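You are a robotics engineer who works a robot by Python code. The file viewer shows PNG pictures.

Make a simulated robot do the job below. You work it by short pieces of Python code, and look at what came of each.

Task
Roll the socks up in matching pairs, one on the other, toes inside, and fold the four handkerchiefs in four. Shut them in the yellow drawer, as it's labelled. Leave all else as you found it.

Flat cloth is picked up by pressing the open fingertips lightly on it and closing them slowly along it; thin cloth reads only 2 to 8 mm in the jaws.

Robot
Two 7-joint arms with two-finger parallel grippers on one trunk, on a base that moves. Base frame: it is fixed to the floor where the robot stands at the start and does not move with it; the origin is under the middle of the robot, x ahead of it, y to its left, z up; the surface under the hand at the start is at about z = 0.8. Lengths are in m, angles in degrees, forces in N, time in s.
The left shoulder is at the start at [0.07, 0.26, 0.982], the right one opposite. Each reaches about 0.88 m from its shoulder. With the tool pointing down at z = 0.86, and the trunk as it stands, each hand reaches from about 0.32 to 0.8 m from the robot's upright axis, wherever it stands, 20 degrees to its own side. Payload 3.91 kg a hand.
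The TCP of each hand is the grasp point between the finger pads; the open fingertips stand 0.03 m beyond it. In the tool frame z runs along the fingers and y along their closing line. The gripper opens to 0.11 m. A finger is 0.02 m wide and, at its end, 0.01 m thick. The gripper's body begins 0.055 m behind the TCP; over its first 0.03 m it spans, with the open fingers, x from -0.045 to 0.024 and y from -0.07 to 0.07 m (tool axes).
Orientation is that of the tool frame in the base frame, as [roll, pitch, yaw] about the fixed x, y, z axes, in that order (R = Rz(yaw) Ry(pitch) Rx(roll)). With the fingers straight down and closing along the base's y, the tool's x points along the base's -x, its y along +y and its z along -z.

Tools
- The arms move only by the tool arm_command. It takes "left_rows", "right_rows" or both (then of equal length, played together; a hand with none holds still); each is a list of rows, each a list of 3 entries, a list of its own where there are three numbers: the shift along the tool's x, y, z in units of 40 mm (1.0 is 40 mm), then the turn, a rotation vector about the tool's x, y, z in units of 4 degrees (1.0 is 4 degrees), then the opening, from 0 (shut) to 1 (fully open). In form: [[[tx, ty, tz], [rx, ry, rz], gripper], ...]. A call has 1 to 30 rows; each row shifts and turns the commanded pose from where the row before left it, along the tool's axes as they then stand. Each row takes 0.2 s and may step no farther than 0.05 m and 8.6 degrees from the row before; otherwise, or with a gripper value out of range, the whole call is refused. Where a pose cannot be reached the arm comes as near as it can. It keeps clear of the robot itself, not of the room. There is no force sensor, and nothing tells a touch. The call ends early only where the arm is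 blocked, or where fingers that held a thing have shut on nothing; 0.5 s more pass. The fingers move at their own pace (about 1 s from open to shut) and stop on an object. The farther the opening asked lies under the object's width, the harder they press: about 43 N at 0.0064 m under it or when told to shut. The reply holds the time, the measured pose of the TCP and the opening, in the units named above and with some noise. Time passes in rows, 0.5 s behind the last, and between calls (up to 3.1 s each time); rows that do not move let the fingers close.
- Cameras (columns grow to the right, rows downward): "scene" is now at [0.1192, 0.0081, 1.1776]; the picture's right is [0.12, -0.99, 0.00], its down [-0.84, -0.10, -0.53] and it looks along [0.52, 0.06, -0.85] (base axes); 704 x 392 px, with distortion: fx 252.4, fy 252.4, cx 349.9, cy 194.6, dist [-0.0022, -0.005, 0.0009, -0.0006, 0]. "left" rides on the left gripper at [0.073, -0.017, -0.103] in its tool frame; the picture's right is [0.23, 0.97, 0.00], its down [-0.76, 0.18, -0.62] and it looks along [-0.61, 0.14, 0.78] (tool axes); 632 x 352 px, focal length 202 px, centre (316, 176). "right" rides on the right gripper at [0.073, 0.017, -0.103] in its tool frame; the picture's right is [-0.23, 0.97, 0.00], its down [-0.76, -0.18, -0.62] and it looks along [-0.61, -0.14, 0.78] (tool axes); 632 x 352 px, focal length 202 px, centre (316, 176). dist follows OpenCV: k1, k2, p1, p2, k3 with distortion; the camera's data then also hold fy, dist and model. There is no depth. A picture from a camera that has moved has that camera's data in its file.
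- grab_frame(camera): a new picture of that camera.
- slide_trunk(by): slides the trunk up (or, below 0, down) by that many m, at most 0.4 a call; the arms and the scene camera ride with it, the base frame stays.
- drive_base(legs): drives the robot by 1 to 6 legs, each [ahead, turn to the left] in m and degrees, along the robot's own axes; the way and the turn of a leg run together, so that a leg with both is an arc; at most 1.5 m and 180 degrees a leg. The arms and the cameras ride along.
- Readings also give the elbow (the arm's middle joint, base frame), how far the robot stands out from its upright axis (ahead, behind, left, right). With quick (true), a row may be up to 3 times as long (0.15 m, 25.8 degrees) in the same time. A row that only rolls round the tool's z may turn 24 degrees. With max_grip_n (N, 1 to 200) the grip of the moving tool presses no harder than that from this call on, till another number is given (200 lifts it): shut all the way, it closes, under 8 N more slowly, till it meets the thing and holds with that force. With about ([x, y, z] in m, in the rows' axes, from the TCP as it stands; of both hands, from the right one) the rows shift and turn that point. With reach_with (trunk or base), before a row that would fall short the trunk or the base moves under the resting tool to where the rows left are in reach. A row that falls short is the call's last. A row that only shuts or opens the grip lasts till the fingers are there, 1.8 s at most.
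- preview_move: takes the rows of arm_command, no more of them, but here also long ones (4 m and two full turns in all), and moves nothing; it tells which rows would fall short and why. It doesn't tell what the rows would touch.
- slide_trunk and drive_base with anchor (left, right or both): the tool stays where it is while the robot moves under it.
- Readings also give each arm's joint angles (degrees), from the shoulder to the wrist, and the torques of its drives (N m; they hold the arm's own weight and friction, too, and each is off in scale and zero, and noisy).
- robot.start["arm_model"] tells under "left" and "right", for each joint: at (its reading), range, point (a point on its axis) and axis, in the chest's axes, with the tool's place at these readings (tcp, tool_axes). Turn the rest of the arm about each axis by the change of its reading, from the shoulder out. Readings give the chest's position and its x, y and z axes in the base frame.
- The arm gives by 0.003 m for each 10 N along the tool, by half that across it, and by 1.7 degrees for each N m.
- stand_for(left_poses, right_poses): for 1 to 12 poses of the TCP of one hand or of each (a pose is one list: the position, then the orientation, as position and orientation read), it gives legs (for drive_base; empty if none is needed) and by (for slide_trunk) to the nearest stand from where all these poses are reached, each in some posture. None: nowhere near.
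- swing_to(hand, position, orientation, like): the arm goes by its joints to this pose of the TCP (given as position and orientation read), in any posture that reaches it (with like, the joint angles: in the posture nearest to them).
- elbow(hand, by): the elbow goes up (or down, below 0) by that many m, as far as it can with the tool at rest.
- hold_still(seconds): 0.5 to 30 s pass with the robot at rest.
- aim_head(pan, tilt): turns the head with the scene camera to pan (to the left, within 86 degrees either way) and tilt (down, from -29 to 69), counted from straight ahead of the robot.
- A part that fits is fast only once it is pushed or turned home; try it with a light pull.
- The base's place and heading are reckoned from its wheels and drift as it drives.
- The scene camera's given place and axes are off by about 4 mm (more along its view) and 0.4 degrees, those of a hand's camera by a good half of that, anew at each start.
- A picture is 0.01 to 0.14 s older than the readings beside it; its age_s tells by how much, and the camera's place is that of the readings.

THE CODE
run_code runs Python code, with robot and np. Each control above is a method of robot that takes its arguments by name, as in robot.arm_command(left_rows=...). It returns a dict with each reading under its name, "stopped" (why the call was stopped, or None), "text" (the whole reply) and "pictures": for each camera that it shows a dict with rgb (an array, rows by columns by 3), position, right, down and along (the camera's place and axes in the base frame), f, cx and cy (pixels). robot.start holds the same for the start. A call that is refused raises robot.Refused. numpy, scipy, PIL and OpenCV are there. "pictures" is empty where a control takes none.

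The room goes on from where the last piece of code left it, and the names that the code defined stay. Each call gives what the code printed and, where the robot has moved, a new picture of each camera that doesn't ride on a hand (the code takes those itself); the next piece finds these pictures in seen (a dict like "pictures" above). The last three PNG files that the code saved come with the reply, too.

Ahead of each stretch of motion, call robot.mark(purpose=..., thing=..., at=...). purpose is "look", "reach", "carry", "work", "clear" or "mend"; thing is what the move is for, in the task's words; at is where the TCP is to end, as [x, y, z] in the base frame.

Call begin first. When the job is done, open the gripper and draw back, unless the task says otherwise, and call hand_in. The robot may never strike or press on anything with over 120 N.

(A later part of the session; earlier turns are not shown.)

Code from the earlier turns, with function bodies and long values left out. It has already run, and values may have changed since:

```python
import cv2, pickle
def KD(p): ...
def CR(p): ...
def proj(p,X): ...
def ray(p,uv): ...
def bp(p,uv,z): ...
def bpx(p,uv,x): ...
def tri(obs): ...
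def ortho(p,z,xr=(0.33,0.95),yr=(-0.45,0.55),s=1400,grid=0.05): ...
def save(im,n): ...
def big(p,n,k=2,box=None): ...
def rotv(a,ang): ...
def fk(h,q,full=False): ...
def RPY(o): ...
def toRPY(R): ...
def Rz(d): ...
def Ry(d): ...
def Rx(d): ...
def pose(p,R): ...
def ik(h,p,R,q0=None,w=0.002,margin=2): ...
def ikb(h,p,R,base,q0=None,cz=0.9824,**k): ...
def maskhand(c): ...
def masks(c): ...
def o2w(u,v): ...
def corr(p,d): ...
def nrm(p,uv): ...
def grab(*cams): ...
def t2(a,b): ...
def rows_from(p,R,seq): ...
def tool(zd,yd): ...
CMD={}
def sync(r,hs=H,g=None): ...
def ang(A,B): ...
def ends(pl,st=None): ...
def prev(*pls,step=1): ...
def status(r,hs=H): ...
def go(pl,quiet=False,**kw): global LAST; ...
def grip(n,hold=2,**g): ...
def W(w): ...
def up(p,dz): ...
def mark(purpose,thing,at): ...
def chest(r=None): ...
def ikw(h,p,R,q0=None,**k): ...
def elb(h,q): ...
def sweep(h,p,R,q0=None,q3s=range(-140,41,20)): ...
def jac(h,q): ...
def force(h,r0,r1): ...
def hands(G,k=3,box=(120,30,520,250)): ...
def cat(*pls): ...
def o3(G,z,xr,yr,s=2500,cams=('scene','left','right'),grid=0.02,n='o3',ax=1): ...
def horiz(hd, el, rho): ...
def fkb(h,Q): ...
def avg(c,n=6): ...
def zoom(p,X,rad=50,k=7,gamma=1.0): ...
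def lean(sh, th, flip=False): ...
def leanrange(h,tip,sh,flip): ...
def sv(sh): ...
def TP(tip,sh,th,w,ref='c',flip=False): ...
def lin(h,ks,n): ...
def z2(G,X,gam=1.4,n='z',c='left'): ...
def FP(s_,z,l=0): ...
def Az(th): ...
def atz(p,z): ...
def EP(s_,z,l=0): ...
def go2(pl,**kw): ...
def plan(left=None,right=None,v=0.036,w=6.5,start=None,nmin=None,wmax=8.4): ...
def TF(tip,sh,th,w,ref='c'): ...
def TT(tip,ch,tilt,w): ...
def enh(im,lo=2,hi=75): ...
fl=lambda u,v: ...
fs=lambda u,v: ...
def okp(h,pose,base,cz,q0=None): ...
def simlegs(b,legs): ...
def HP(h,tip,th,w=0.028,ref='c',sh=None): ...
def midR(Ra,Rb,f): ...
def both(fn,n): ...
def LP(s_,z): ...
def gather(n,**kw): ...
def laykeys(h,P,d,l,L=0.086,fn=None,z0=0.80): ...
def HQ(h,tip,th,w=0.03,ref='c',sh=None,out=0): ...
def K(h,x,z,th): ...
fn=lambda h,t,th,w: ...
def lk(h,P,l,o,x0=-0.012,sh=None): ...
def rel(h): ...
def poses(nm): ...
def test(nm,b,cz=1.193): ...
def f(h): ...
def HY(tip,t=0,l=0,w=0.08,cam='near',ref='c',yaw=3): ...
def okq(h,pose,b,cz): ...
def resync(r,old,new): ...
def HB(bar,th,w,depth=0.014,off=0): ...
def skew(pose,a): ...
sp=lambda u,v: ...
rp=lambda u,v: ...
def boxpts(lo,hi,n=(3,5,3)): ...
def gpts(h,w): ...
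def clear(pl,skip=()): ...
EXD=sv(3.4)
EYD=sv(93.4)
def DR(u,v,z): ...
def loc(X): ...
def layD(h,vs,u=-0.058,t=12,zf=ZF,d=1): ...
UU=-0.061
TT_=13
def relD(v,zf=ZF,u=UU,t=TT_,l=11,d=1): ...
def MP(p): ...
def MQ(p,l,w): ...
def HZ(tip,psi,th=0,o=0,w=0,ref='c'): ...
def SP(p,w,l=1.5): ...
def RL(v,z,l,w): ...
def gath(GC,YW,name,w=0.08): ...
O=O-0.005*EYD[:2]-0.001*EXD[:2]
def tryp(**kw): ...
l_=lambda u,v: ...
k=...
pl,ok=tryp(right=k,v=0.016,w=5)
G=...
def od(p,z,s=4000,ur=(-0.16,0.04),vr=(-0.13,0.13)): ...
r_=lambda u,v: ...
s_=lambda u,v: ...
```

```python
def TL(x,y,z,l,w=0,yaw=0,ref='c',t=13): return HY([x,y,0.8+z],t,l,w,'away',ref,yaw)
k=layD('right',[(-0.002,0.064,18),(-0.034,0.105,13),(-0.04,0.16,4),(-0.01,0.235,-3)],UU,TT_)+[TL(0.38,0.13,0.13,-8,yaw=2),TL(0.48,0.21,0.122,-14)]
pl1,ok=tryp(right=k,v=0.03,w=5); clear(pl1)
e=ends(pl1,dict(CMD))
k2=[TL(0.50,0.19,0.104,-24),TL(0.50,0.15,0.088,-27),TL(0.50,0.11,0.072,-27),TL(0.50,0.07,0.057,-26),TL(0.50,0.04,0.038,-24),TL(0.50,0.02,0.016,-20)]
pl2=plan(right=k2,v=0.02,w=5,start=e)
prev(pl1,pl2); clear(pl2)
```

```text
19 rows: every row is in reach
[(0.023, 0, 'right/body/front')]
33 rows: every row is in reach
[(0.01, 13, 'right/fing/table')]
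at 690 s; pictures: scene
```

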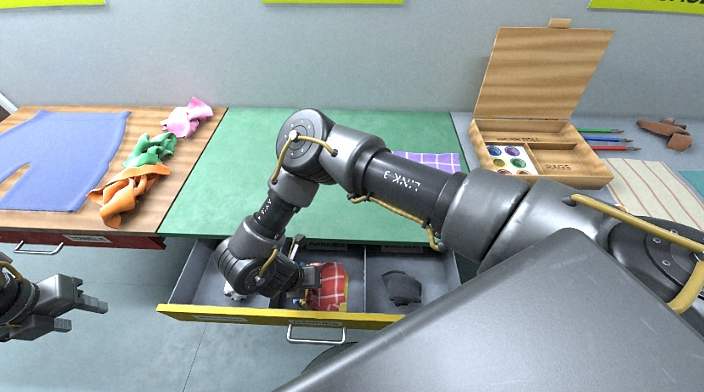

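```python
from scipy.spatial import cKDTree
def pts(h,pose): 
    p,R,g=pose; return np.vstack([p+Q@R.T for Q in gpts(h,g*0.11).values()])
def hh(a,b): return round(float(cKDTree(pts('left',a)).query(pts('right',b))[0].min()),3)
PIN=np.array([0.56,0.09,0.802])
RP=[TL(0.50,0.02,0.016,-20),TL(0.51,0.045,0.055,-24),TL(0.53,0.065,0.09,-20),TL(0.53,0.02,0.016,-20),TL(0.53,0.02,0.006,-5,0.02)]
print('cur left',CMD['left'][1].round(2))
for nm,P in [('HQ',HQ('left',PIN,th,0,out=o)) for th in (-10,0,10) for o in (25,35)]+[('HY',HY(PIN,t,l,0,'away',yaw=yw)) for t,l,yw in [(0,28,0),(0,30,30),(10,25,30),(-10,30,30),(0,30,-20)]]:
    X=pts('left',P); body=X[np.linalg.norm(X-PIN,axis=1)>0.08]
    q=okq('left',P,(-0.0563,-0.1135,30.6),1.195)
    print(nm,P[1][:,2].round(2),'camside',P[1][:,0].round(1),'hh',[hh(P,r) for r in RP],'zmin',round(body[:,2].min()-0.8,3),None if q is None else np.round(q))
```

```text
cur left [[ 0.79  0.61  0.08]
 [ 0.61 -0.79  0.06]
 [ 0.1   0.   -0.99]]
HQ [ 0.2  -0.41 -0.89] camside [-0.1  0.9 -0.4] hh [0.034, 0.029, 0.009, 0.031, 0.005] zmin 0.056 [  85.  -20. -140.   31.  -21.   45.   63.]
HQ [ 0.21 -0.55 -0.81] camside [-0.   0.8 -0.6] hh [0.049, 0.045, 0.02, 0.044, 0.011] zmin 0.039 [  81.  -17. -136.   27.  -15.   51.   62.]
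HQ [ 0.03 -0.42 -0.91] camside [-0.1  0.9 -0.4] hh [0.04, 0.035, 0.011, 0.034, 0.011] zmin 0.068 None
HQ [ 0.03 -0.57 -0.82] camside [-0.   0.8 -0.6] hh [0.053, 0.051, 0.024, 0.047, 0.02] zmin 0.047 None
HQ [-0.15 -0.43 -0.89] camside [-0.1  0.9 -0.4] hh [0.049, 0.046, 0.013, 0.035, 0.006] zmin 0.056 None
HQ [-0.14 -0.57 -0.81] camside [-0.   0.8 -0.6] hh [0.061, 0.058, 0.029, 0.051, 0.02] zmin 0.045 None
HY [ 0.   -0.47 -0.88] camside [ 1. -0.  0.] hh [0.033, 0.028, 0.003, 0.019, 0.003] zmin 0.044 None
HY [ 0.25 -0.43 -0.87] camside [0.9 0.5 0. ] hh [0.034, 0.025, 0.006, 0.017, 0.005] zmin 0.041 [  83.  -16. -126.   34.  -32.   36.  -16.]
HY [ 0.36 -0.27 -0.89] camside [0.8 0.6 0.2] hh [0.02, 0.015, 0.006, 0.007, 0.005] zmin 0.044 [  82.  -12. -109.   45.  -45.    9.  -25.]
HY [ 0.1  -0.51 -0.85] camside [ 0.9  0.4 -0.2] hh [0.044, 0.041, 0.016, 0.029, 0.013] zmin 0.036 None
HY [-0.17 -0.47 -0.87] camside [ 0.9 -0.3  0. ] hh [0.037, 0.04, 0.015, 0.028, 0.012] zmin 0.041 None
at 690 s; pictures: none, as the robot has not moved
```

```python
X0,Y0=0.475,0.13
PIN=np.array([X0+0.06,Y0+0.07,0.802])
RP=[TL(X0,Y0,0.016,-20),TL(X0+.01,Y0+.02,0.055,-26),TL(X0+.03,Y0+.035,0.09,-26),TL(X0+.03,Y0,0.016,-20),TL(X0+.03,Y0,0.006,-12,0.016)]
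for nm,P in [((th,o),HQ('left',PIN,th,0,out=o)) for th in (-10,0,8) for o in (30,35)]:
    X=pts('left',P); body=X[np.linalg.norm(X-PIN,axis=1)>0.08]
    q=okq('left',P,(-0.0563,-0.1135,30.6),1.195)
    print(nm,'hh',[hh(P,r) for r in RP],'zmin',round(body[:,2].min()-0.8,3),None if q is None else np.round(q))
k=layD('right',[(-0.002,0.064,18),(-0.034,0.105,13),(-0.04,0.16,4),(0.01,0.238,-3)],UU,TT_)+[TL(0.37,0.21,0.128,-8,yaw=2),TL(X0-0.012,Y0+0.17,0.12,-15)]
pl1,ok=tryp(right=k,v=0.03,w=5); clear(pl1)
e=ends(pl1,dict(CMD))
k2=[TL(X0,Y0+0.16,0.104,-24),TL(X0,Y0+0.125,0.087,-27),TL(X0,Y0+0.09,0.072,-27),TL(X0,Y0+0.05,0.057,-26),TL(X0,Y0+0.02,0.038,-24),TL(X0,Y0,0.016,-20)]
pl2=plan(right=k2,v=0.02,w=5,start=e)
prev(pl1,pl2); clear(pl2)
print([hh(CMD['left'],r) for r in pl1['right'][-4:]])
```

```text
(-10, 30) hh [0.043, 0.043, 0.022, 0.037, 0.017] zmin 0.051 [  84.   -7. -135.   34.  -22.   50.   51.]
(-10, 35) hh [0.049, 0.051, 0.03, 0.044, 0.024] zmin 0.039 [  82.   -6. -136.   31.  -16.   55.   55.]
(0, 30) hh [0.046, 0.049, 0.026, 0.04, 0.023] zmin 0.061 None
(0, 35) hh [0.053, 0.057, 0.034, 0.047, 0.03] zmin 0.047 None
(8, 30) hh [0.052, 0.056, 0.03, 0.042, 0.023] zmin 0.053 None
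(8, 35) hh [0.059, 0.062, 0.039, 0.05, 0.032] zmin 0.046 None
20 rows: every row is in reach
[(0.023, 0, 'right/body/front')]
33 rows: every row is in reach
[(0.01, 12, 'right/fing/table')]
[0.201, 0.212, 0.222, 0.227]
at 690 s; pictures: scene
```

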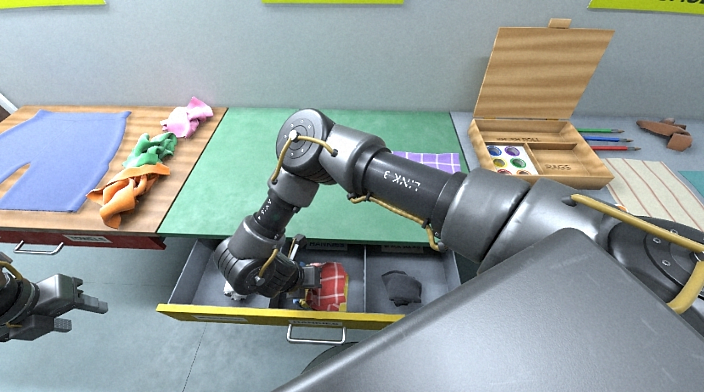

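```python
for th,o in [(-10,35),(-18,35),(-25,35)]:
    P=HQ('left',PIN,th,0,out=o)
    k=[HQ('left',[0.36,0.34,0.89],th,0.02,out=22),HQ('left',PIN+[-0.01,0.03,0.035],th,0,out=o),P]
    pl=plan(left=k); prev(pl); clear(pl)
    X=pts('left',P); body=X[np.linalg.norm(X-PIN,axis=1)>0.08]
    print(th,o,'hh',[hh(P,r) for r in RP],'zmin',round(body[:,2].min()-0.8,3),np.round(okq('left',P,(-0.0563,-0.1135,30.6),1.195)))
print([j['range'] for j in robot.start['arm_model']['left']['joints']] if 'joints' in robot.start['arm_model']['left'] else robot.start['arm_model']['left'].keys())
```

```text
19 rows: every row is in reach
[(-0.005, 18, 'left/fing/table')]
-10 35 hh [0.049, 0.051, 0.03, 0.044, 0.024] zmin 0.039 [  82.   -6. -136.   31.  -16.   55.   55.]
19 rows: every row is in reach
[(-0.006, 18, 'left/fing/table')]
-18 35 hh [0.047, 0.044, 0.029, 0.041, 0.024] zmin 0.031 [  83.    2. -124.   47.  -21.   35.   48.]
20 rows: every row is in reach
[(-0.007, 19, 'left/fing/table'), (0.023, 19, 'left/cam/table'), (0.026, 19, 'left/body/table')]
-25 35 hh [0.043, 0.039, 0.026, 0.04, 0.02] zmin 0.023 [  83.    8. -119.   58.  -19.   23.   47.]
dict_keys(['at', 'range', 'point', 'axis', 'slides', 'tcp', 'tool_axes'])
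at 690 s; pictures: scene
```

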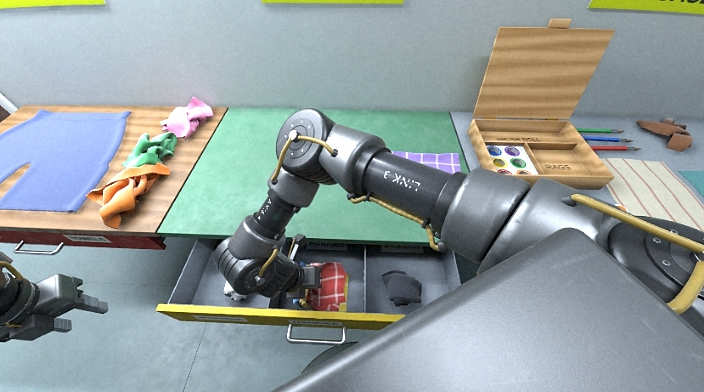

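```python
mark('mend','red handkerchief',pl1['right'][-1][0]); go(pl1)
G={c:avg(c,4) for c in ['right','scene','left']}
big(G['right'],'r',3,(150,0,500,260)); 
save(zoom(G['scene'],[X0,Y0+0.17,0.87],45,9,0.8),'z')
save(zoom(G['scene'],DR(UU,-0.0,0.69),45,9,0.8),'s')
```

```text
t 694.3 20 rows
right [0.4571 0.2928 0.9475] err mm [ 0.8  0.4 -0.7] deg 0.3 w 0.0026 q [ 102.  -17. -120.   54.  -57.   12.   20.] tq [22.94, 2.76, 4.75, -4.32, 0.45, -0.26, -0.01] el [0.369, -0.004, 1.254]
box (181, 139, 271, 229) k 9
box (276, 239, 366, 329) k 9
at 695 s; pictures: scene, r.png, z.png, s.png
```

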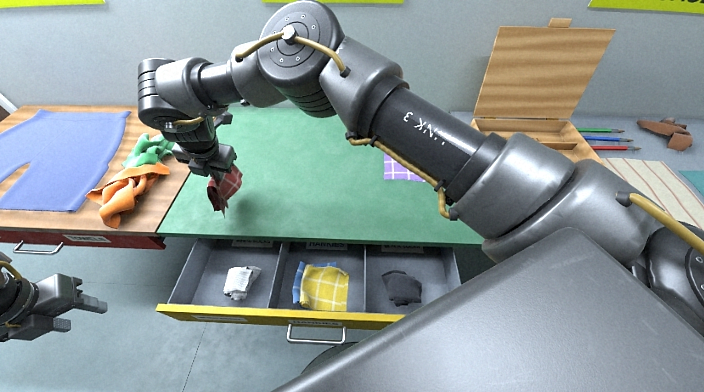

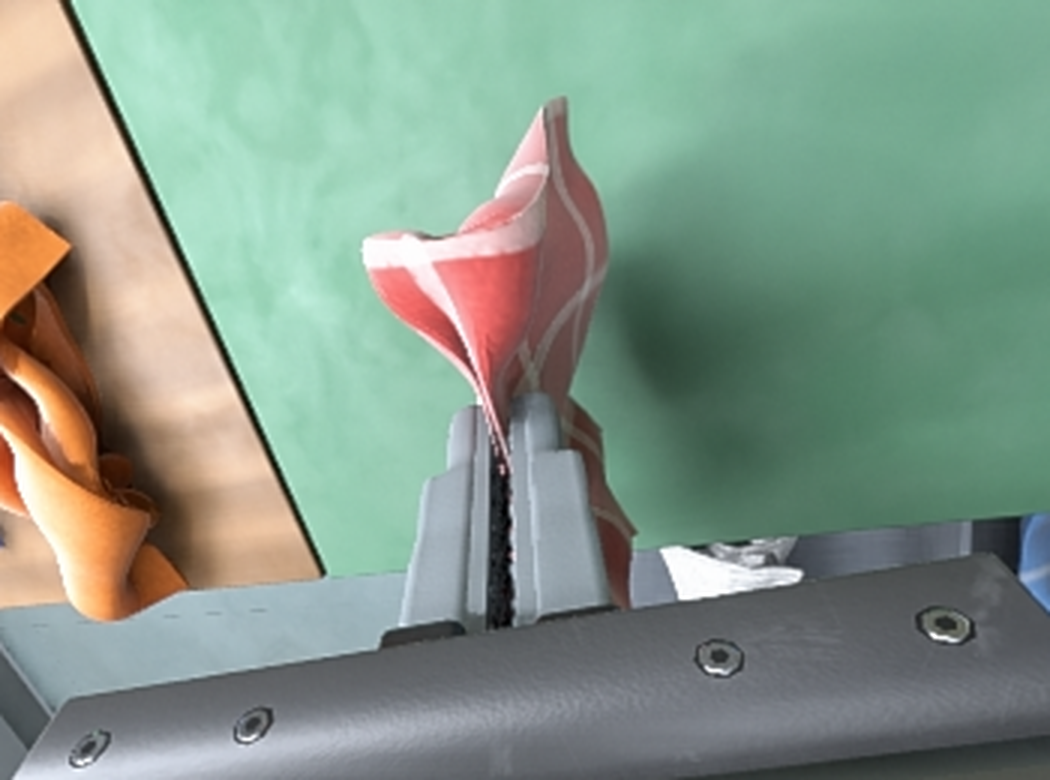

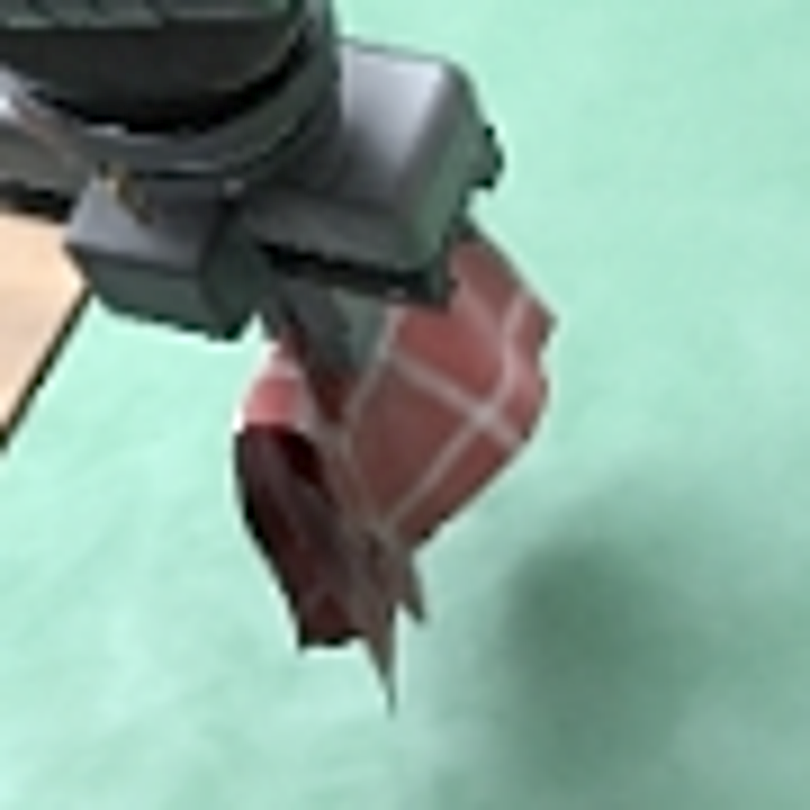

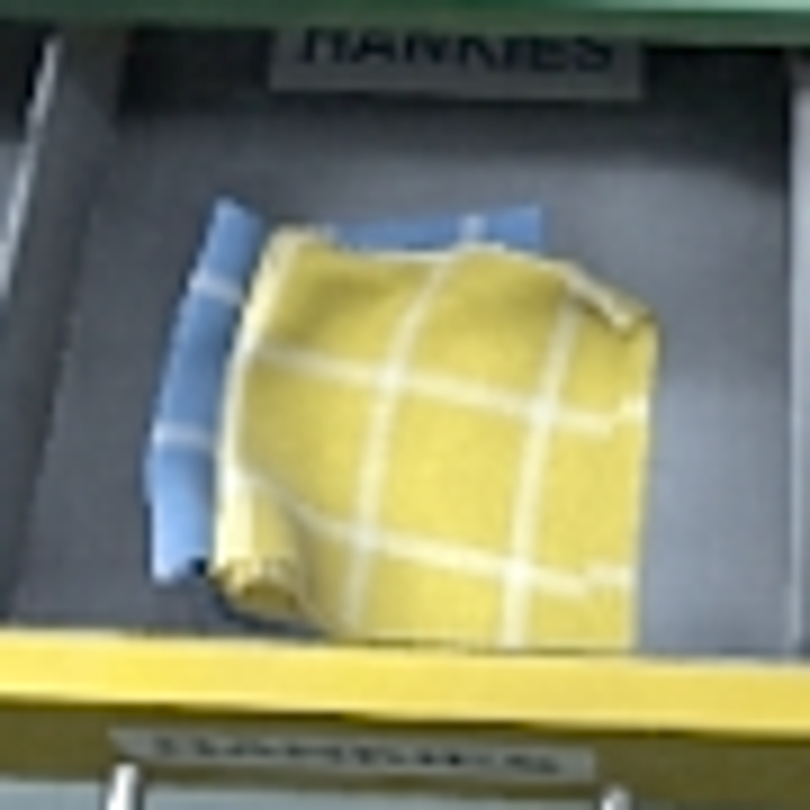

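```python
TH_,OU_=-14,35
pr=plan(right=k2,v=0.02,w=5)
n=len(pr['right'])
pL=plan(left=[HQ('left',[0.30,0.43,0.892],TH_,0.02,out=18),HQ('left',[0.47,0.31,0.862],TH_,0,out=OU_)],v=0.04)
m=len(pL['left']); print(n,m)
N=max(n,m+3)
pl={'right':pr['right']+[pr['right'][-1]]*(N-n),'left':[CMD['left']]*(N-m)+pL['left']}
print([hh(a,b) for a,b in zip(pl['left'],pl['right'])])
t=prev(pl); clear(pl)
if 'short' not in t and min(hh(a,b) for a,b in zip(pl['left'],pl['right']))>0.06:
    mark('mend','red handkerchief',pl['right'][-1][0]); go(pl)
    G={c:avg(c,4) for c in ['right','scene','left']}
    big(G['right'],'r',2); big(G['left'],'l',2)
    o3(G,0.803,(X0-0.1,X0+0.12),(Y0-0.06,Y0+0.14),s=2800)
```

```text
13 17
[0.234, 0.244, 0.25, 0.255, 0.261, 0.266, 0.268, 0.266, 0.268, 0.275, 0.284, 0.289, 0.285, 0.276, 0.257, 0.226, 0.194, 0.164, 0.147, 0.142]
20 rows: every row is in reach
[(0.01, 12, 'right/fing/table')]
t 699.8 20 rows
right [0.4685 0.1208 0.8427] err mm [ 0.2  0.8 -0.8] deg 0.2 w 0.0026 q [  96.   11. -124.   98.  -45.  -19.   26.] tq [21.52, 0.35, 6.32, -1.1, 0.45, -0.41, 0.04] el [0.485, -0.148, 1.218]
left [0.4624 0.3259 0.8861] err mm [ 0.6 -0.3  0.3] deg 0.1 w 0.0 q [  87.   16. -108.   51.  -48.   39.   25.] tq [29.18, 2.44, 8.83, -2.98, 0.46, 0.61, 0.12] el [0.15, 0.404, 1.168]
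at 700 s; pictures: scene, r.png, l.png, o3.png
```

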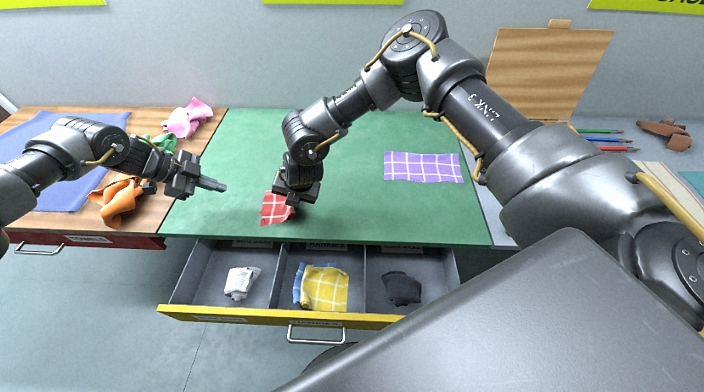

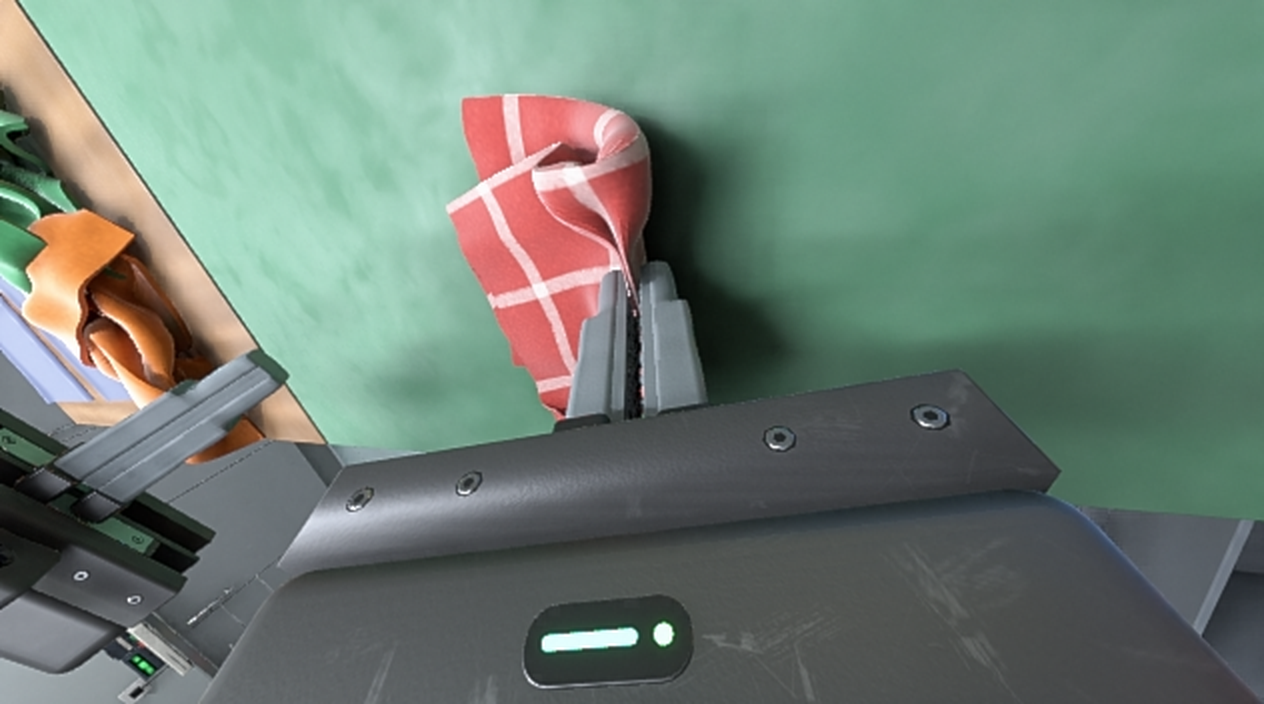

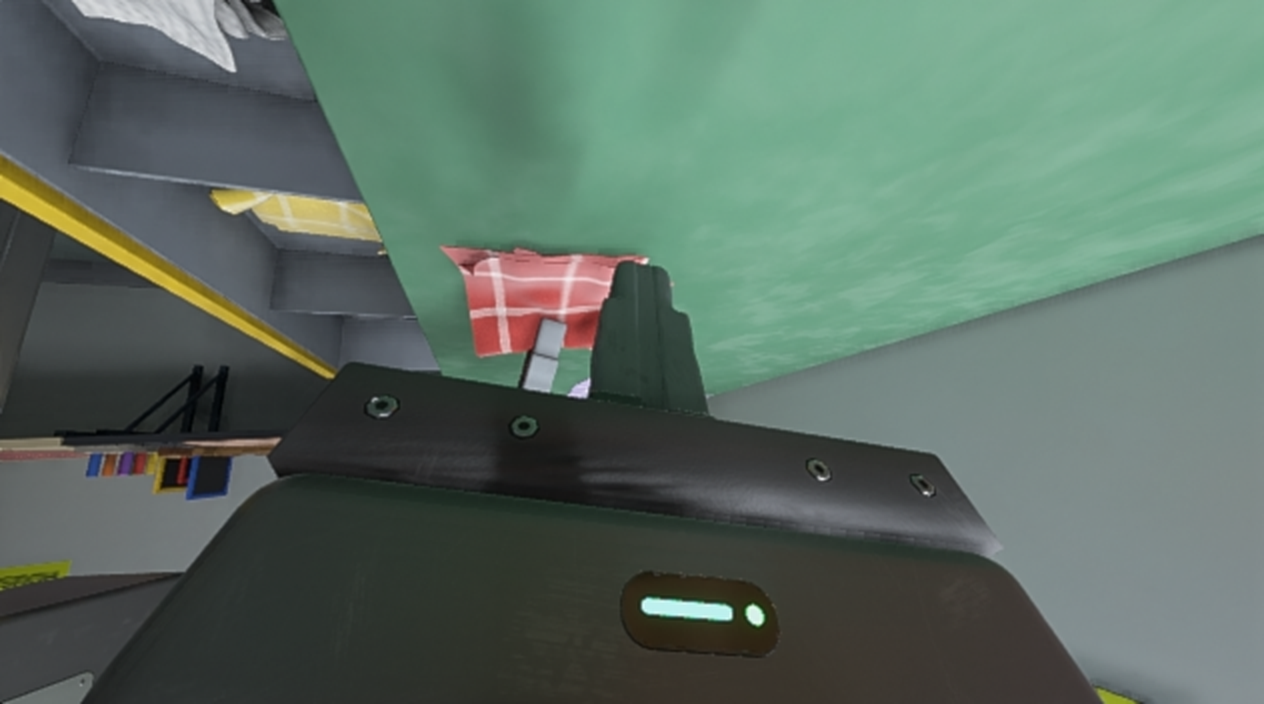

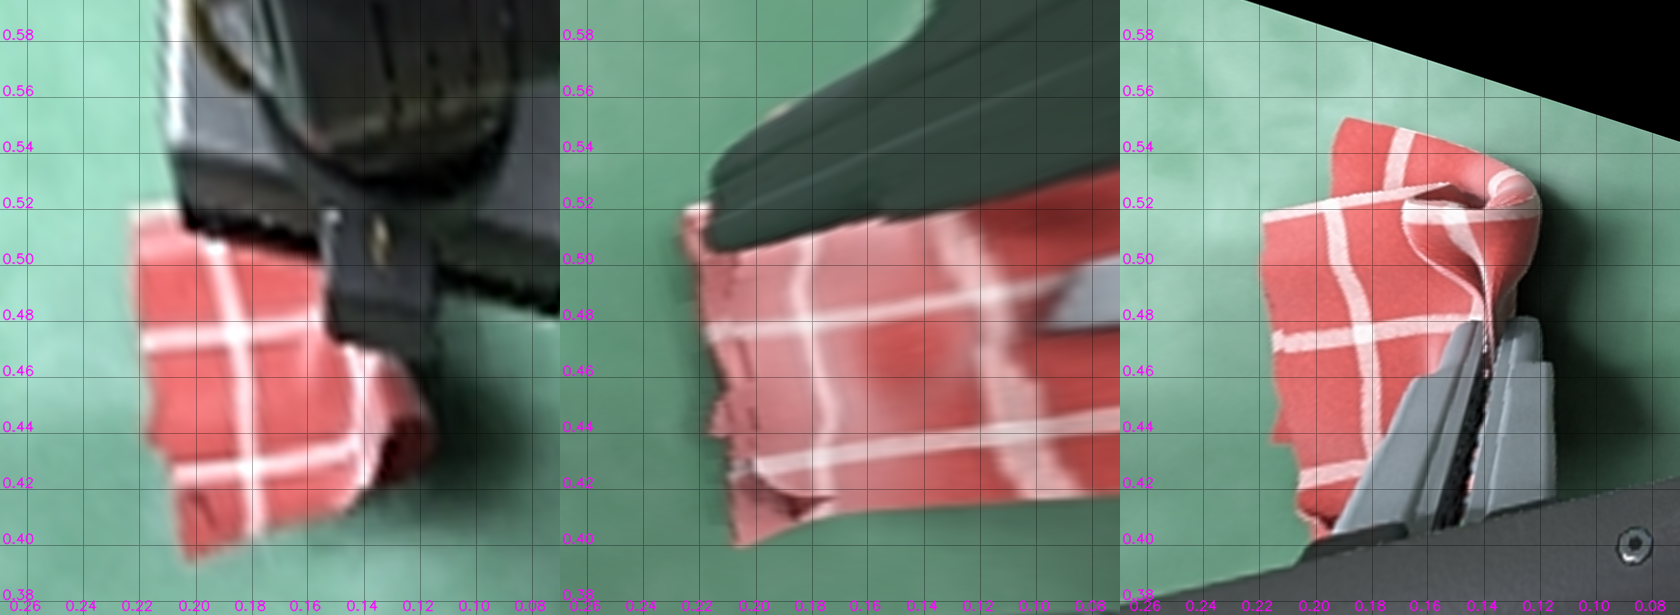

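```python
def PINP(X,dz=0):
    p,R,g=HQ('left',[0,0,0],TH_,0,out=OU_)
    C=np.array([p+R@np.array([a,b,0.03]) for a in(-.01,.01) for b in(-.01,.01)]); c=C[np.argmin(C[:,2])]
    return (p-c+np.array(X)+[0,0,dz],R,g)
PIN=np.array([0.540,0.186,0.7995])
RP=[CMD['right'],TL(0.487,0.138,0.05,-26,yaw=-5),TL(0.503,0.143,0.076,-28,yaw=-12),TL(0.499,0.123,0.05,-26,yaw=-14),TL(0.496,0.109,0.016,-20,yaw=-14),TL(0.496,0.109,0.008,-10,0.018,yaw=-8)]
print([hh(PINP(PIN),r) for r in RP])
pl,ok=tryp(left=[PINP(PIN+[-0.006,0.02,0.026]),PINP(PIN,0.008)],v=0.03)
if ok:
    mark('mend','red handkerchief',PINP(PIN)[0]); go(pl)
    G={c:avg(c,4) for c in ['right','left']}
    hands(G,3,(130,20,450,230))
    print(proj(G['right'],[PIN,PIN+[0,0,0.008]])-[130,20])
```

```text
[0.031, 0.042, 0.03, 0.052, 0.039, 0.02]
7 rows: every row is in reach
t 701.6 7 rows
left [0.5423 0.1956 0.8393] err mm [ 0.4 -0.4  0.2] deg 0.0 w 0.0 q [  81.   -8. -116.   27.  -40.   45.   33.] tq [28.76, 0.44, 4.95, -4.46, 0.55, 0.62, 0.15] el [0.225, 0.268, 1.122]
[[113.243   48.4665]
 [106.2584  48.9434]]
at 702 s; pictures: scene, hands.png
```

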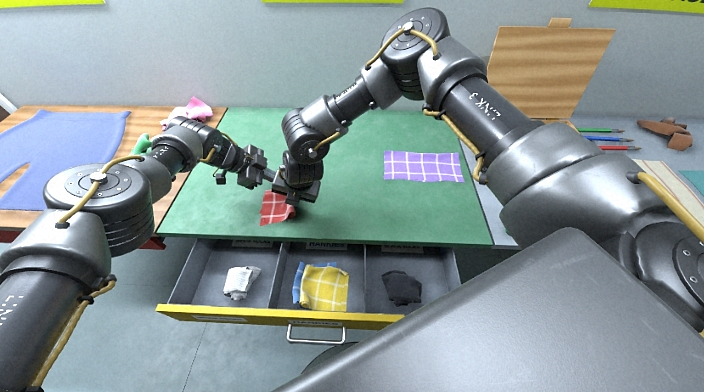

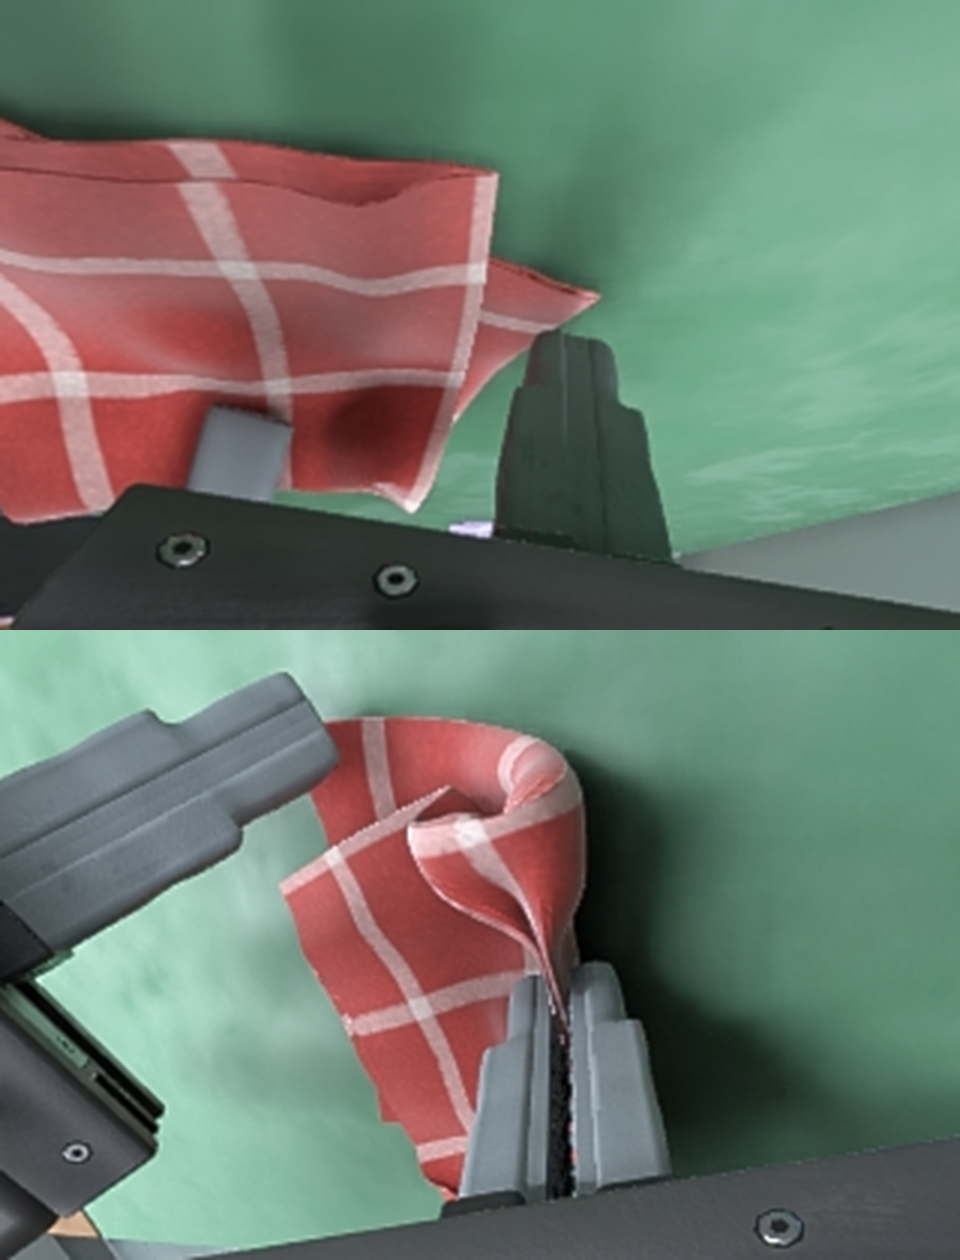

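```python
PIN=np.array([0.541,0.1835,0.7990])
go(plan(left=[PINP(PIN)],nmin=[2]))
pl,ok=tryp(right=RP[1:3],v=0.02,w=5)
if ok:
    mark('mend','red handkerchief',pl['right'][-1][0]); go(pl)
    G={c:avg(c,4) for c in ['right','left','scene']}
    hands(G,3,(130,20,450,230))
    save(zoom(G['scene'],[X0,Y0+0.04,0.82],36,11,0.8),'z')
```

```text
t 702.4 2 rows
left [0.5431 0.1934 0.8323] err mm [ 0.2 -0.1  1.7] deg 0.2 w 0.0 q [  80.   -9. -117.   25.  -38.   46.   34.] tq [26.4, 1.04, 4.37, -3.97, 0.21, 0.33, 0.09] el [0.226, 0.26, 1.115]
5 rows: every row is in reach
t 703.9 5 rows
right [0.4947 0.1315 0.9006] err mm [ 1.2  0.5 -1.2] deg 0.4 w 0.0026 q [ 101.   14. -120.  100.  -48.  -22.   40.] tq [22.22, -0.12, 7.4, -1.71, 0.4, -0.57, 0.18] el [0.488, -0.164, 1.248]
box (241, 162, 313, 234) k 11
at 704 s; pictures: scene, hands.png, z.png
```

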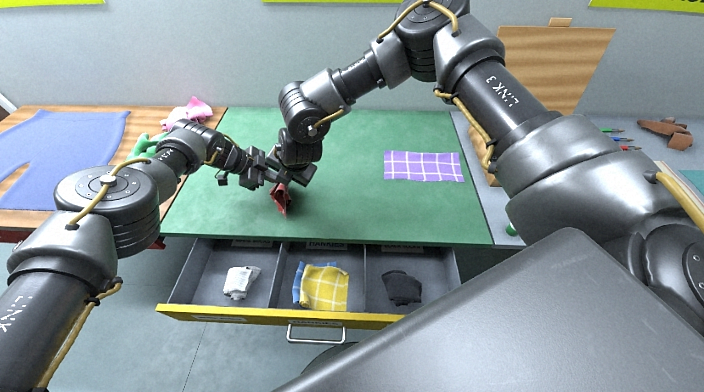

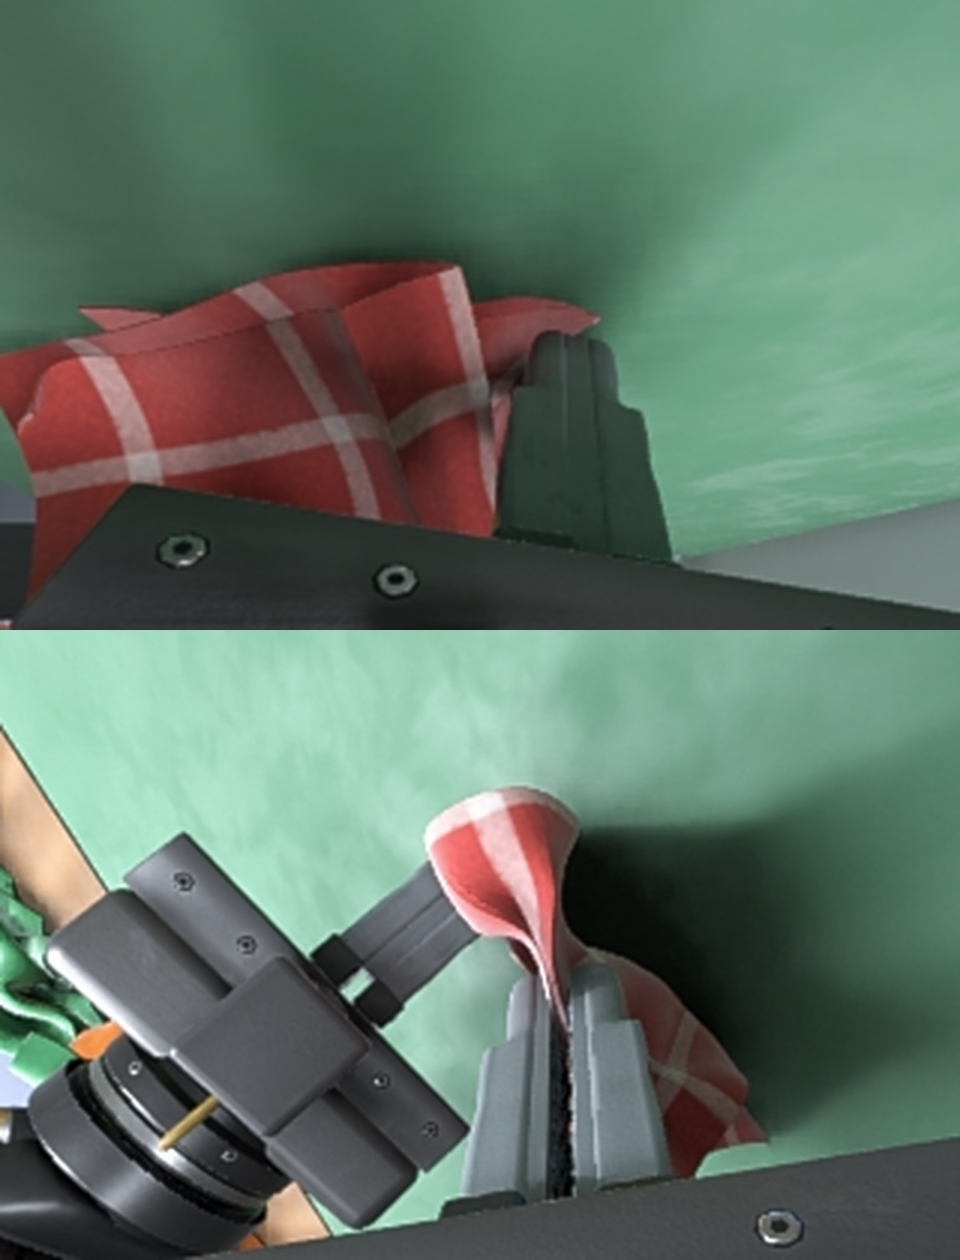

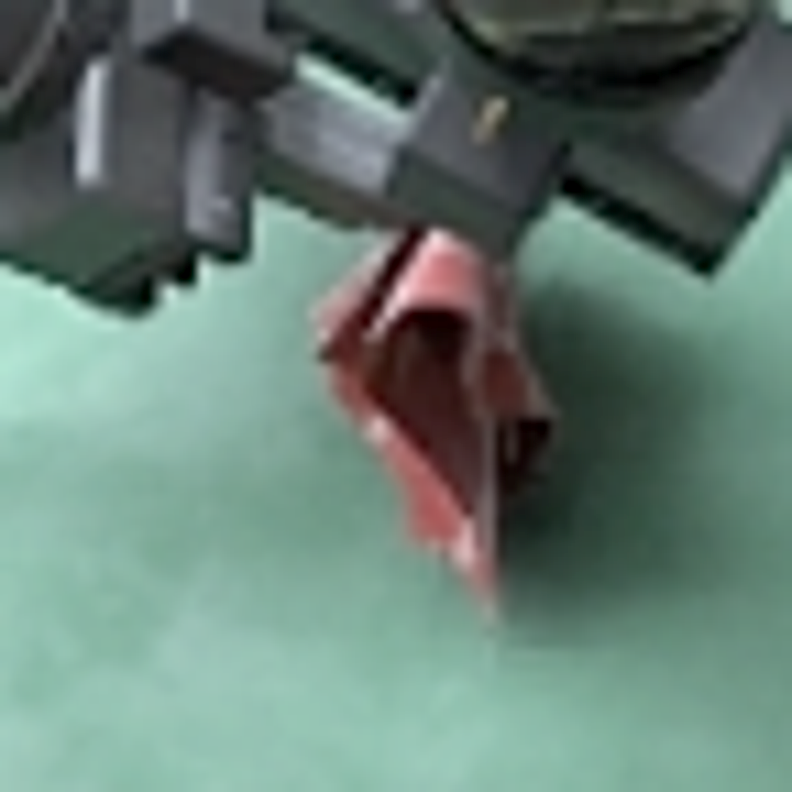

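```python
h_=lambda u,v: np.array([130+u/3-.33,20+v/3-.33])
for n,a in [('upper far',(460,268)),('lower far',(600,318)),('lower near?',(80,308))]:
    print(n,[bp(G['left'],h_(*a),z).round(3) for z in (0.802,0.81,0.82)])
print('lower near R',[bp(G['right'],h_(770,1143-630),z).round(3) for z in (0.802,0.81,0.82)],[bp(G['right'],h_(748,1085-630),z).round(3) for z in (0.802,0.81,0.82)])
big(G['left'],'l',3,(60,40,400,220)); big(G['right'],'r',4,(230,50,420,220))
z_=lambda u,v: np.array([241+u/11-.45,162+v/11-.45])
print('scene tip',[bp(G['scene'],z_(495,620),z).round(3) for z in (0.802,0.81,0.82,0.83)])
```

```text
upper far [array([0.521, 0.201, 0.802]), array([0.518, 0.214, 0.81 ]), array([0.514, 0.229, 0.82 ])]
lower far [array([0.557, 0.19 , 0.802]), array([0.55 , 0.204, 0.81 ]), array([0.541, 0.221, 0.82 ])]
lower near? [array([0.451, 0.166, 0.802]), array([0.457, 0.182, 0.81 ]), array([0.463, 0.203, 0.82 ])]
lower near R [array([0.418, 0.135, 0.802]), array([0.423, 0.131, 0.81 ]), array([0.428, 0.127, 0.82 ])] [array([0.443, 0.135, 0.802]), array([0.446, 0.132, 0.81 ]), array([0.451, 0.128, 0.82 ])]
scene tip [array([0.424, 0.137, 0.802]), array([0.42 , 0.134, 0.81 ]), array([0.414, 0.13 , 0.82 ]), array([0.407, 0.127, 0.83 ])]
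at 704 s; pictures: l.png, r.png
```

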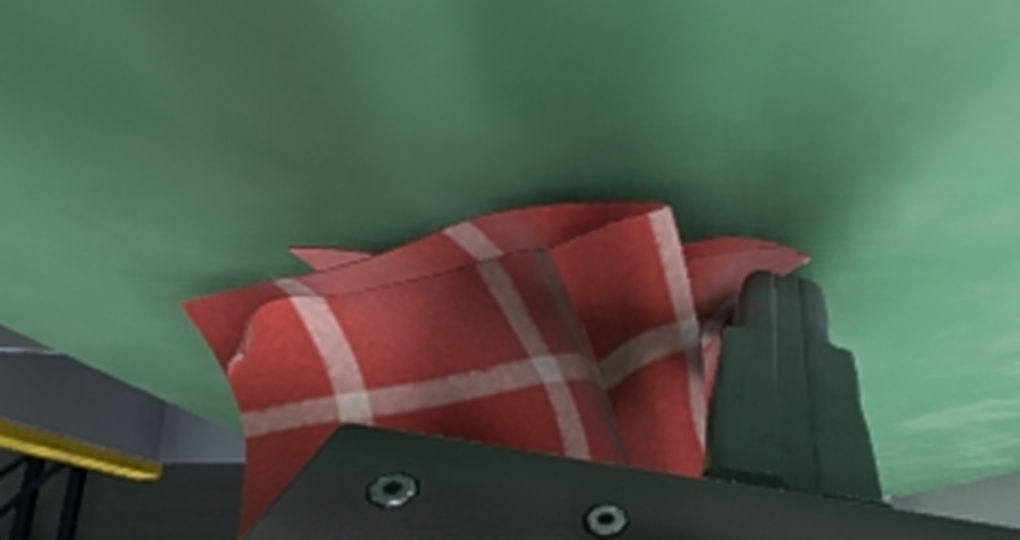

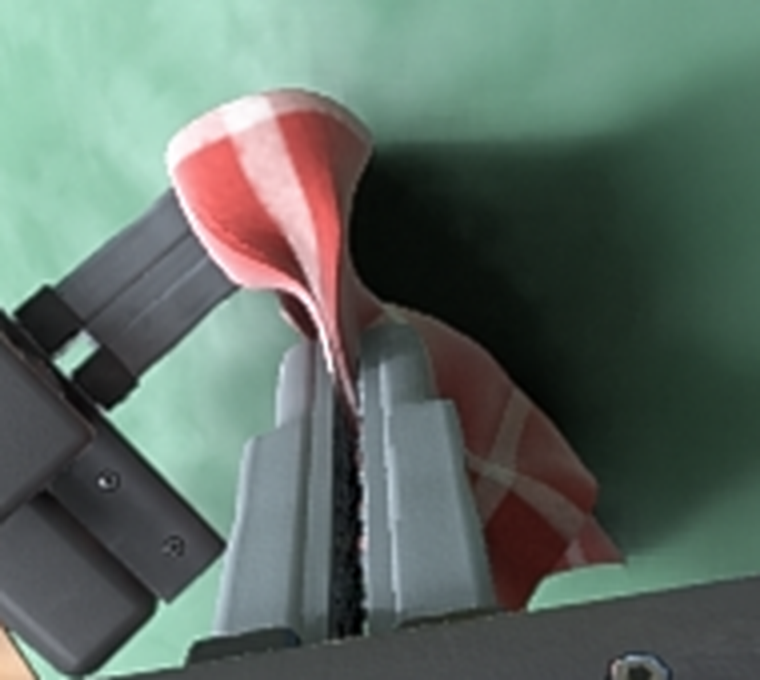

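```python
P=TL(0.527,0.147,0.087,-31,yaw=-8,t=25)
print(hh(CMD['left'],P),np.linalg.norm(np.array([0.527,0.147,0.887])-PIN))
pl,ok=tryp(right=[P],v=0.02,w=5)
if ok and hh(CMD['left'],P)>0.02:
    mark('mend','red handkerchief',pl['right'][-1][0]); go(pl)
    G={c:avg(c,4) for c in ['right','left','scene']}
    big(G['left'],'l',3,(60,40,400,220)); big(G['right'],'r',3,(180,30,450,220))
    save(zoom(G['scene'],[X0+.02,Y0+0.04,0.82],36,11,0.8),'z')
```

```text
0.026 0.09629252307422417
4 rows: every row is in reach
t 705.3 4 rows
right [0.5135 0.1352 0.9092] err mm [ 1.   0.3 -1.1] deg 0.2 w 0.0026 q [ 101.   11. -122.  101.  -51.  -33.   43.] tq [23.81, 1.18, 7.51, -2.35, -0.01, -1.19, 0.01] el [0.481, -0.147, 1.251]
box (243, 157, 315, 229) k 11
at 705 s; pictures: scene, l.png, r.png, z.png
```

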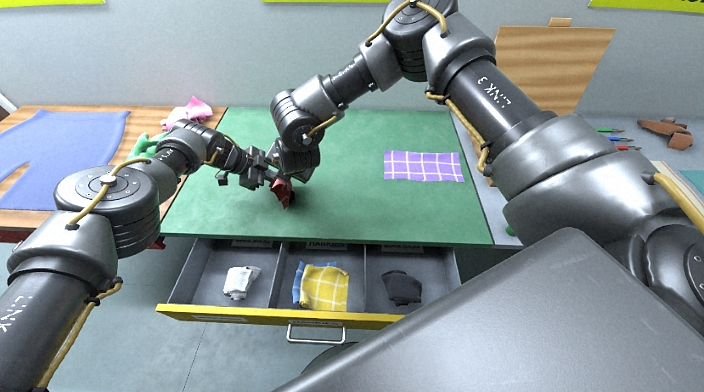

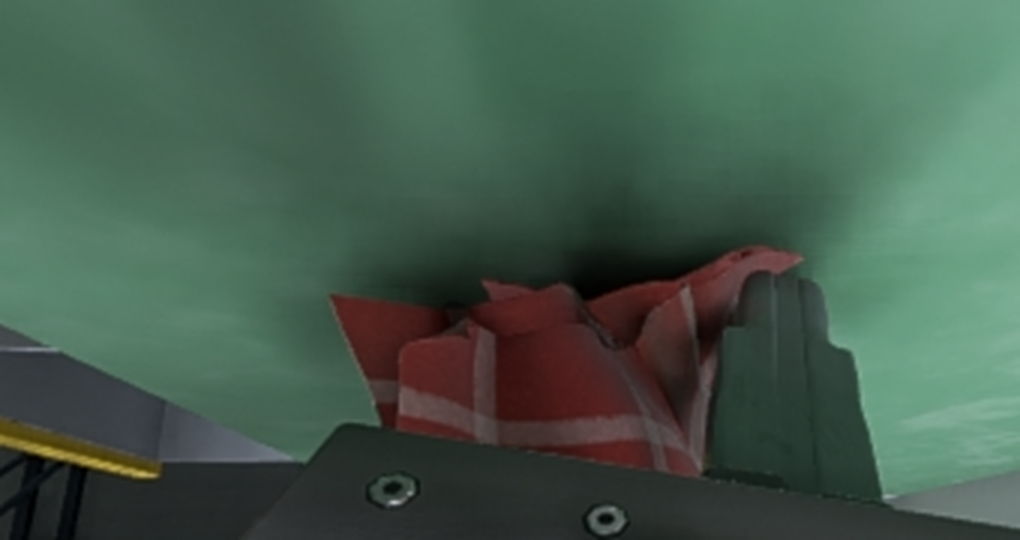

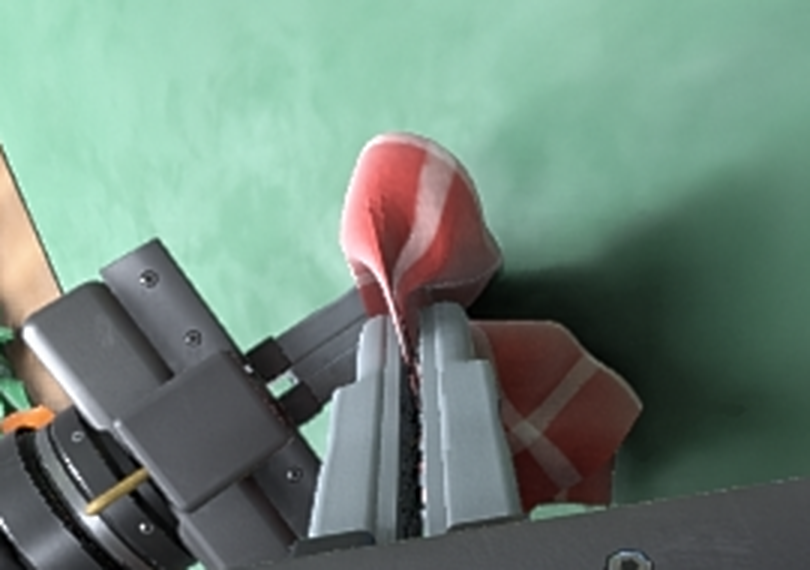

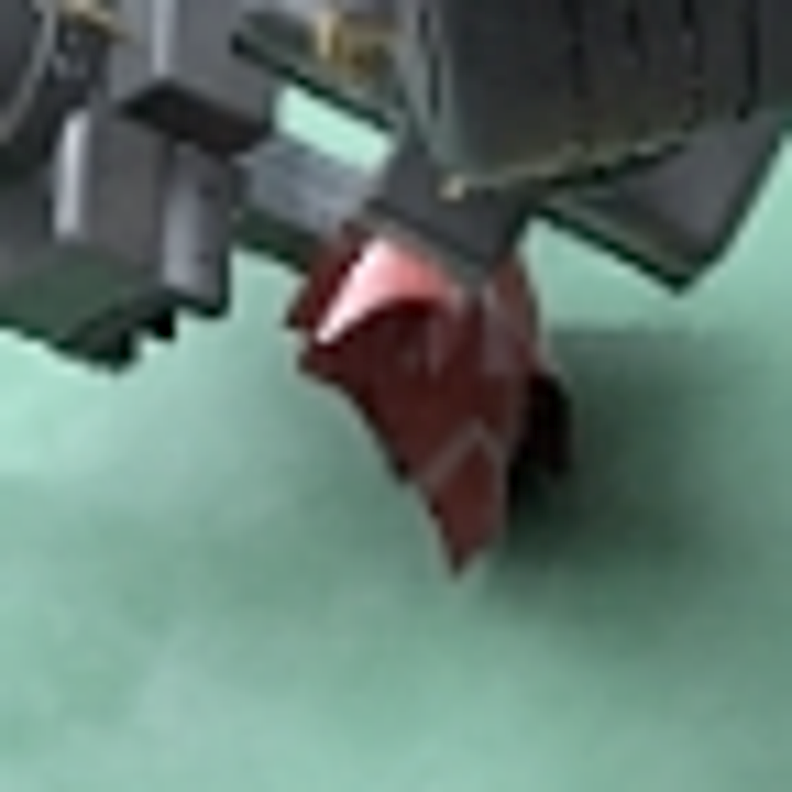

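```python
l_=lambda u,v: np.array([60+u/3-.33,40+v/3-.33]); z_=lambda u,v: np.array([243+u/11-.45,157+v/11-.45]); r_=lambda u,v: np.array([180+u/3-.33,30+v/3-.33])
for n,a in [('upper far',(688,286)),('lower far',(803,258)),('near inner',(330,294)),('lower near',(483,280)),('outer near',(402,350)),('pleat',(565,284))]:
    print(n,[bp(G['left'],l_(*a),z).round(3) for z in (0.802,0.81,0.82,0.83)])
for a in [(458,575),(300,365),(288,322),(405,480),(565,470),(560,390)]:
    print('scene',a,[bp(G['scene'],z_(*a),z).round(3) for z in (0.802,0.81,0.82,0.83)])
for a in [(642,405),(612,470),(560,322)]:
    print('right',a,[bp(G['right'],r_(*a),z).round(3) for z in (0.802,0.81,0.82,0.83)])
```

```text
upper far [array([0.534, 0.168, 0.802]), array([0.53 , 0.184, 0.81 ]), array([0.524, 0.204, 0.82 ]), array([0.518, 0.224, 0.83 ])]
lower far [array([0.556, 0.189, 0.802]), array([0.549, 0.203, 0.81 ]), array([0.54, 0.22, 0.82]), array([0.531, 0.237, 0.83 ])]
near inner [array([0.453, 0.142, 0.802]), array([0.458, 0.162, 0.81 ]), array([0.465, 0.186, 0.82 ]), array([0.471, 0.21 , 0.83 ])]
lower near [array([0.487, 0.159, 0.802]), array([0.488, 0.176, 0.81 ]), array([0.489, 0.198, 0.82 ]), array([0.491, 0.219, 0.83 ])]
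outer near [array([0.463, 0.104, 0.802]), array([0.467, 0.128, 0.81 ]), array([0.472, 0.157, 0.82 ]), array([0.476, 0.187, 0.83 ])]
pleat [array([0.505, 0.161, 0.802]), array([0.504, 0.178, 0.81 ]), array([0.503, 0.2  , 0.82 ]), array([0.501, 0.221, 0.83 ])]
scene (458, 575) [array([0.454, 0.148, 0.802]), array([0.449, 0.145, 0.81 ]), array([0.443, 0.142, 0.82 ]), array([0.436, 0.138, 0.83 ])]
scene (300, 365) [array([0.519, 0.209, 0.802]), array([0.513, 0.205, 0.81 ]), array([0.506, 0.2  , 0.82 ]), array([0.498, 0.195, 0.83 ])]
scene (288, 322) [array([0.534, 0.217, 0.802]), array([0.528, 0.213, 0.81 ]), array([0.52 , 0.208, 0.82 ]), array([0.512, 0.203, 0.83 ])]
scene (405, 480) [array([0.483, 0.17 , 0.802]), array([0.478, 0.167, 0.81 ]), array([0.471, 0.162, 0.82 ]), array([0.463, 0.158, 0.83 ])]
scene (565, 470) [array([0.49 , 0.128, 0.802]), array([0.484, 0.125, 0.81 ]), array([0.477, 0.122, 0.82 ]), array([0.47 , 0.119, 0.83 ])]
scene (560, 390) [array([0.517, 0.136, 0.802]), array([0.511, 0.133, 0.81 ]), array([0.503, 0.129, 0.82 ]), array([0.495, 0.126, 0.83 ])]
right (642, 405) [array([0.484, 0.126, 0.802]), array([0.486, 0.123, 0.81 ]), array([0.488, 0.12 , 0.82 ]), array([0.49 , 0.116, 0.83 ])]
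right (612, 470) [array([0.463, 0.143, 0.802]), array([0.466, 0.139, 0.81 ]), array([0.469, 0.135, 0.82 ]), array([0.472, 0.131, 0.83 ])]
right (560, 322) [array([0.519, 0.146, 0.802]), array([0.52 , 0.142, 0.81 ]), array([0.52 , 0.138, 0.82 ]), array([0.52 , 0.133, 0.83 ])]
at 705 s; pictures: none, as the robot has not moved
```

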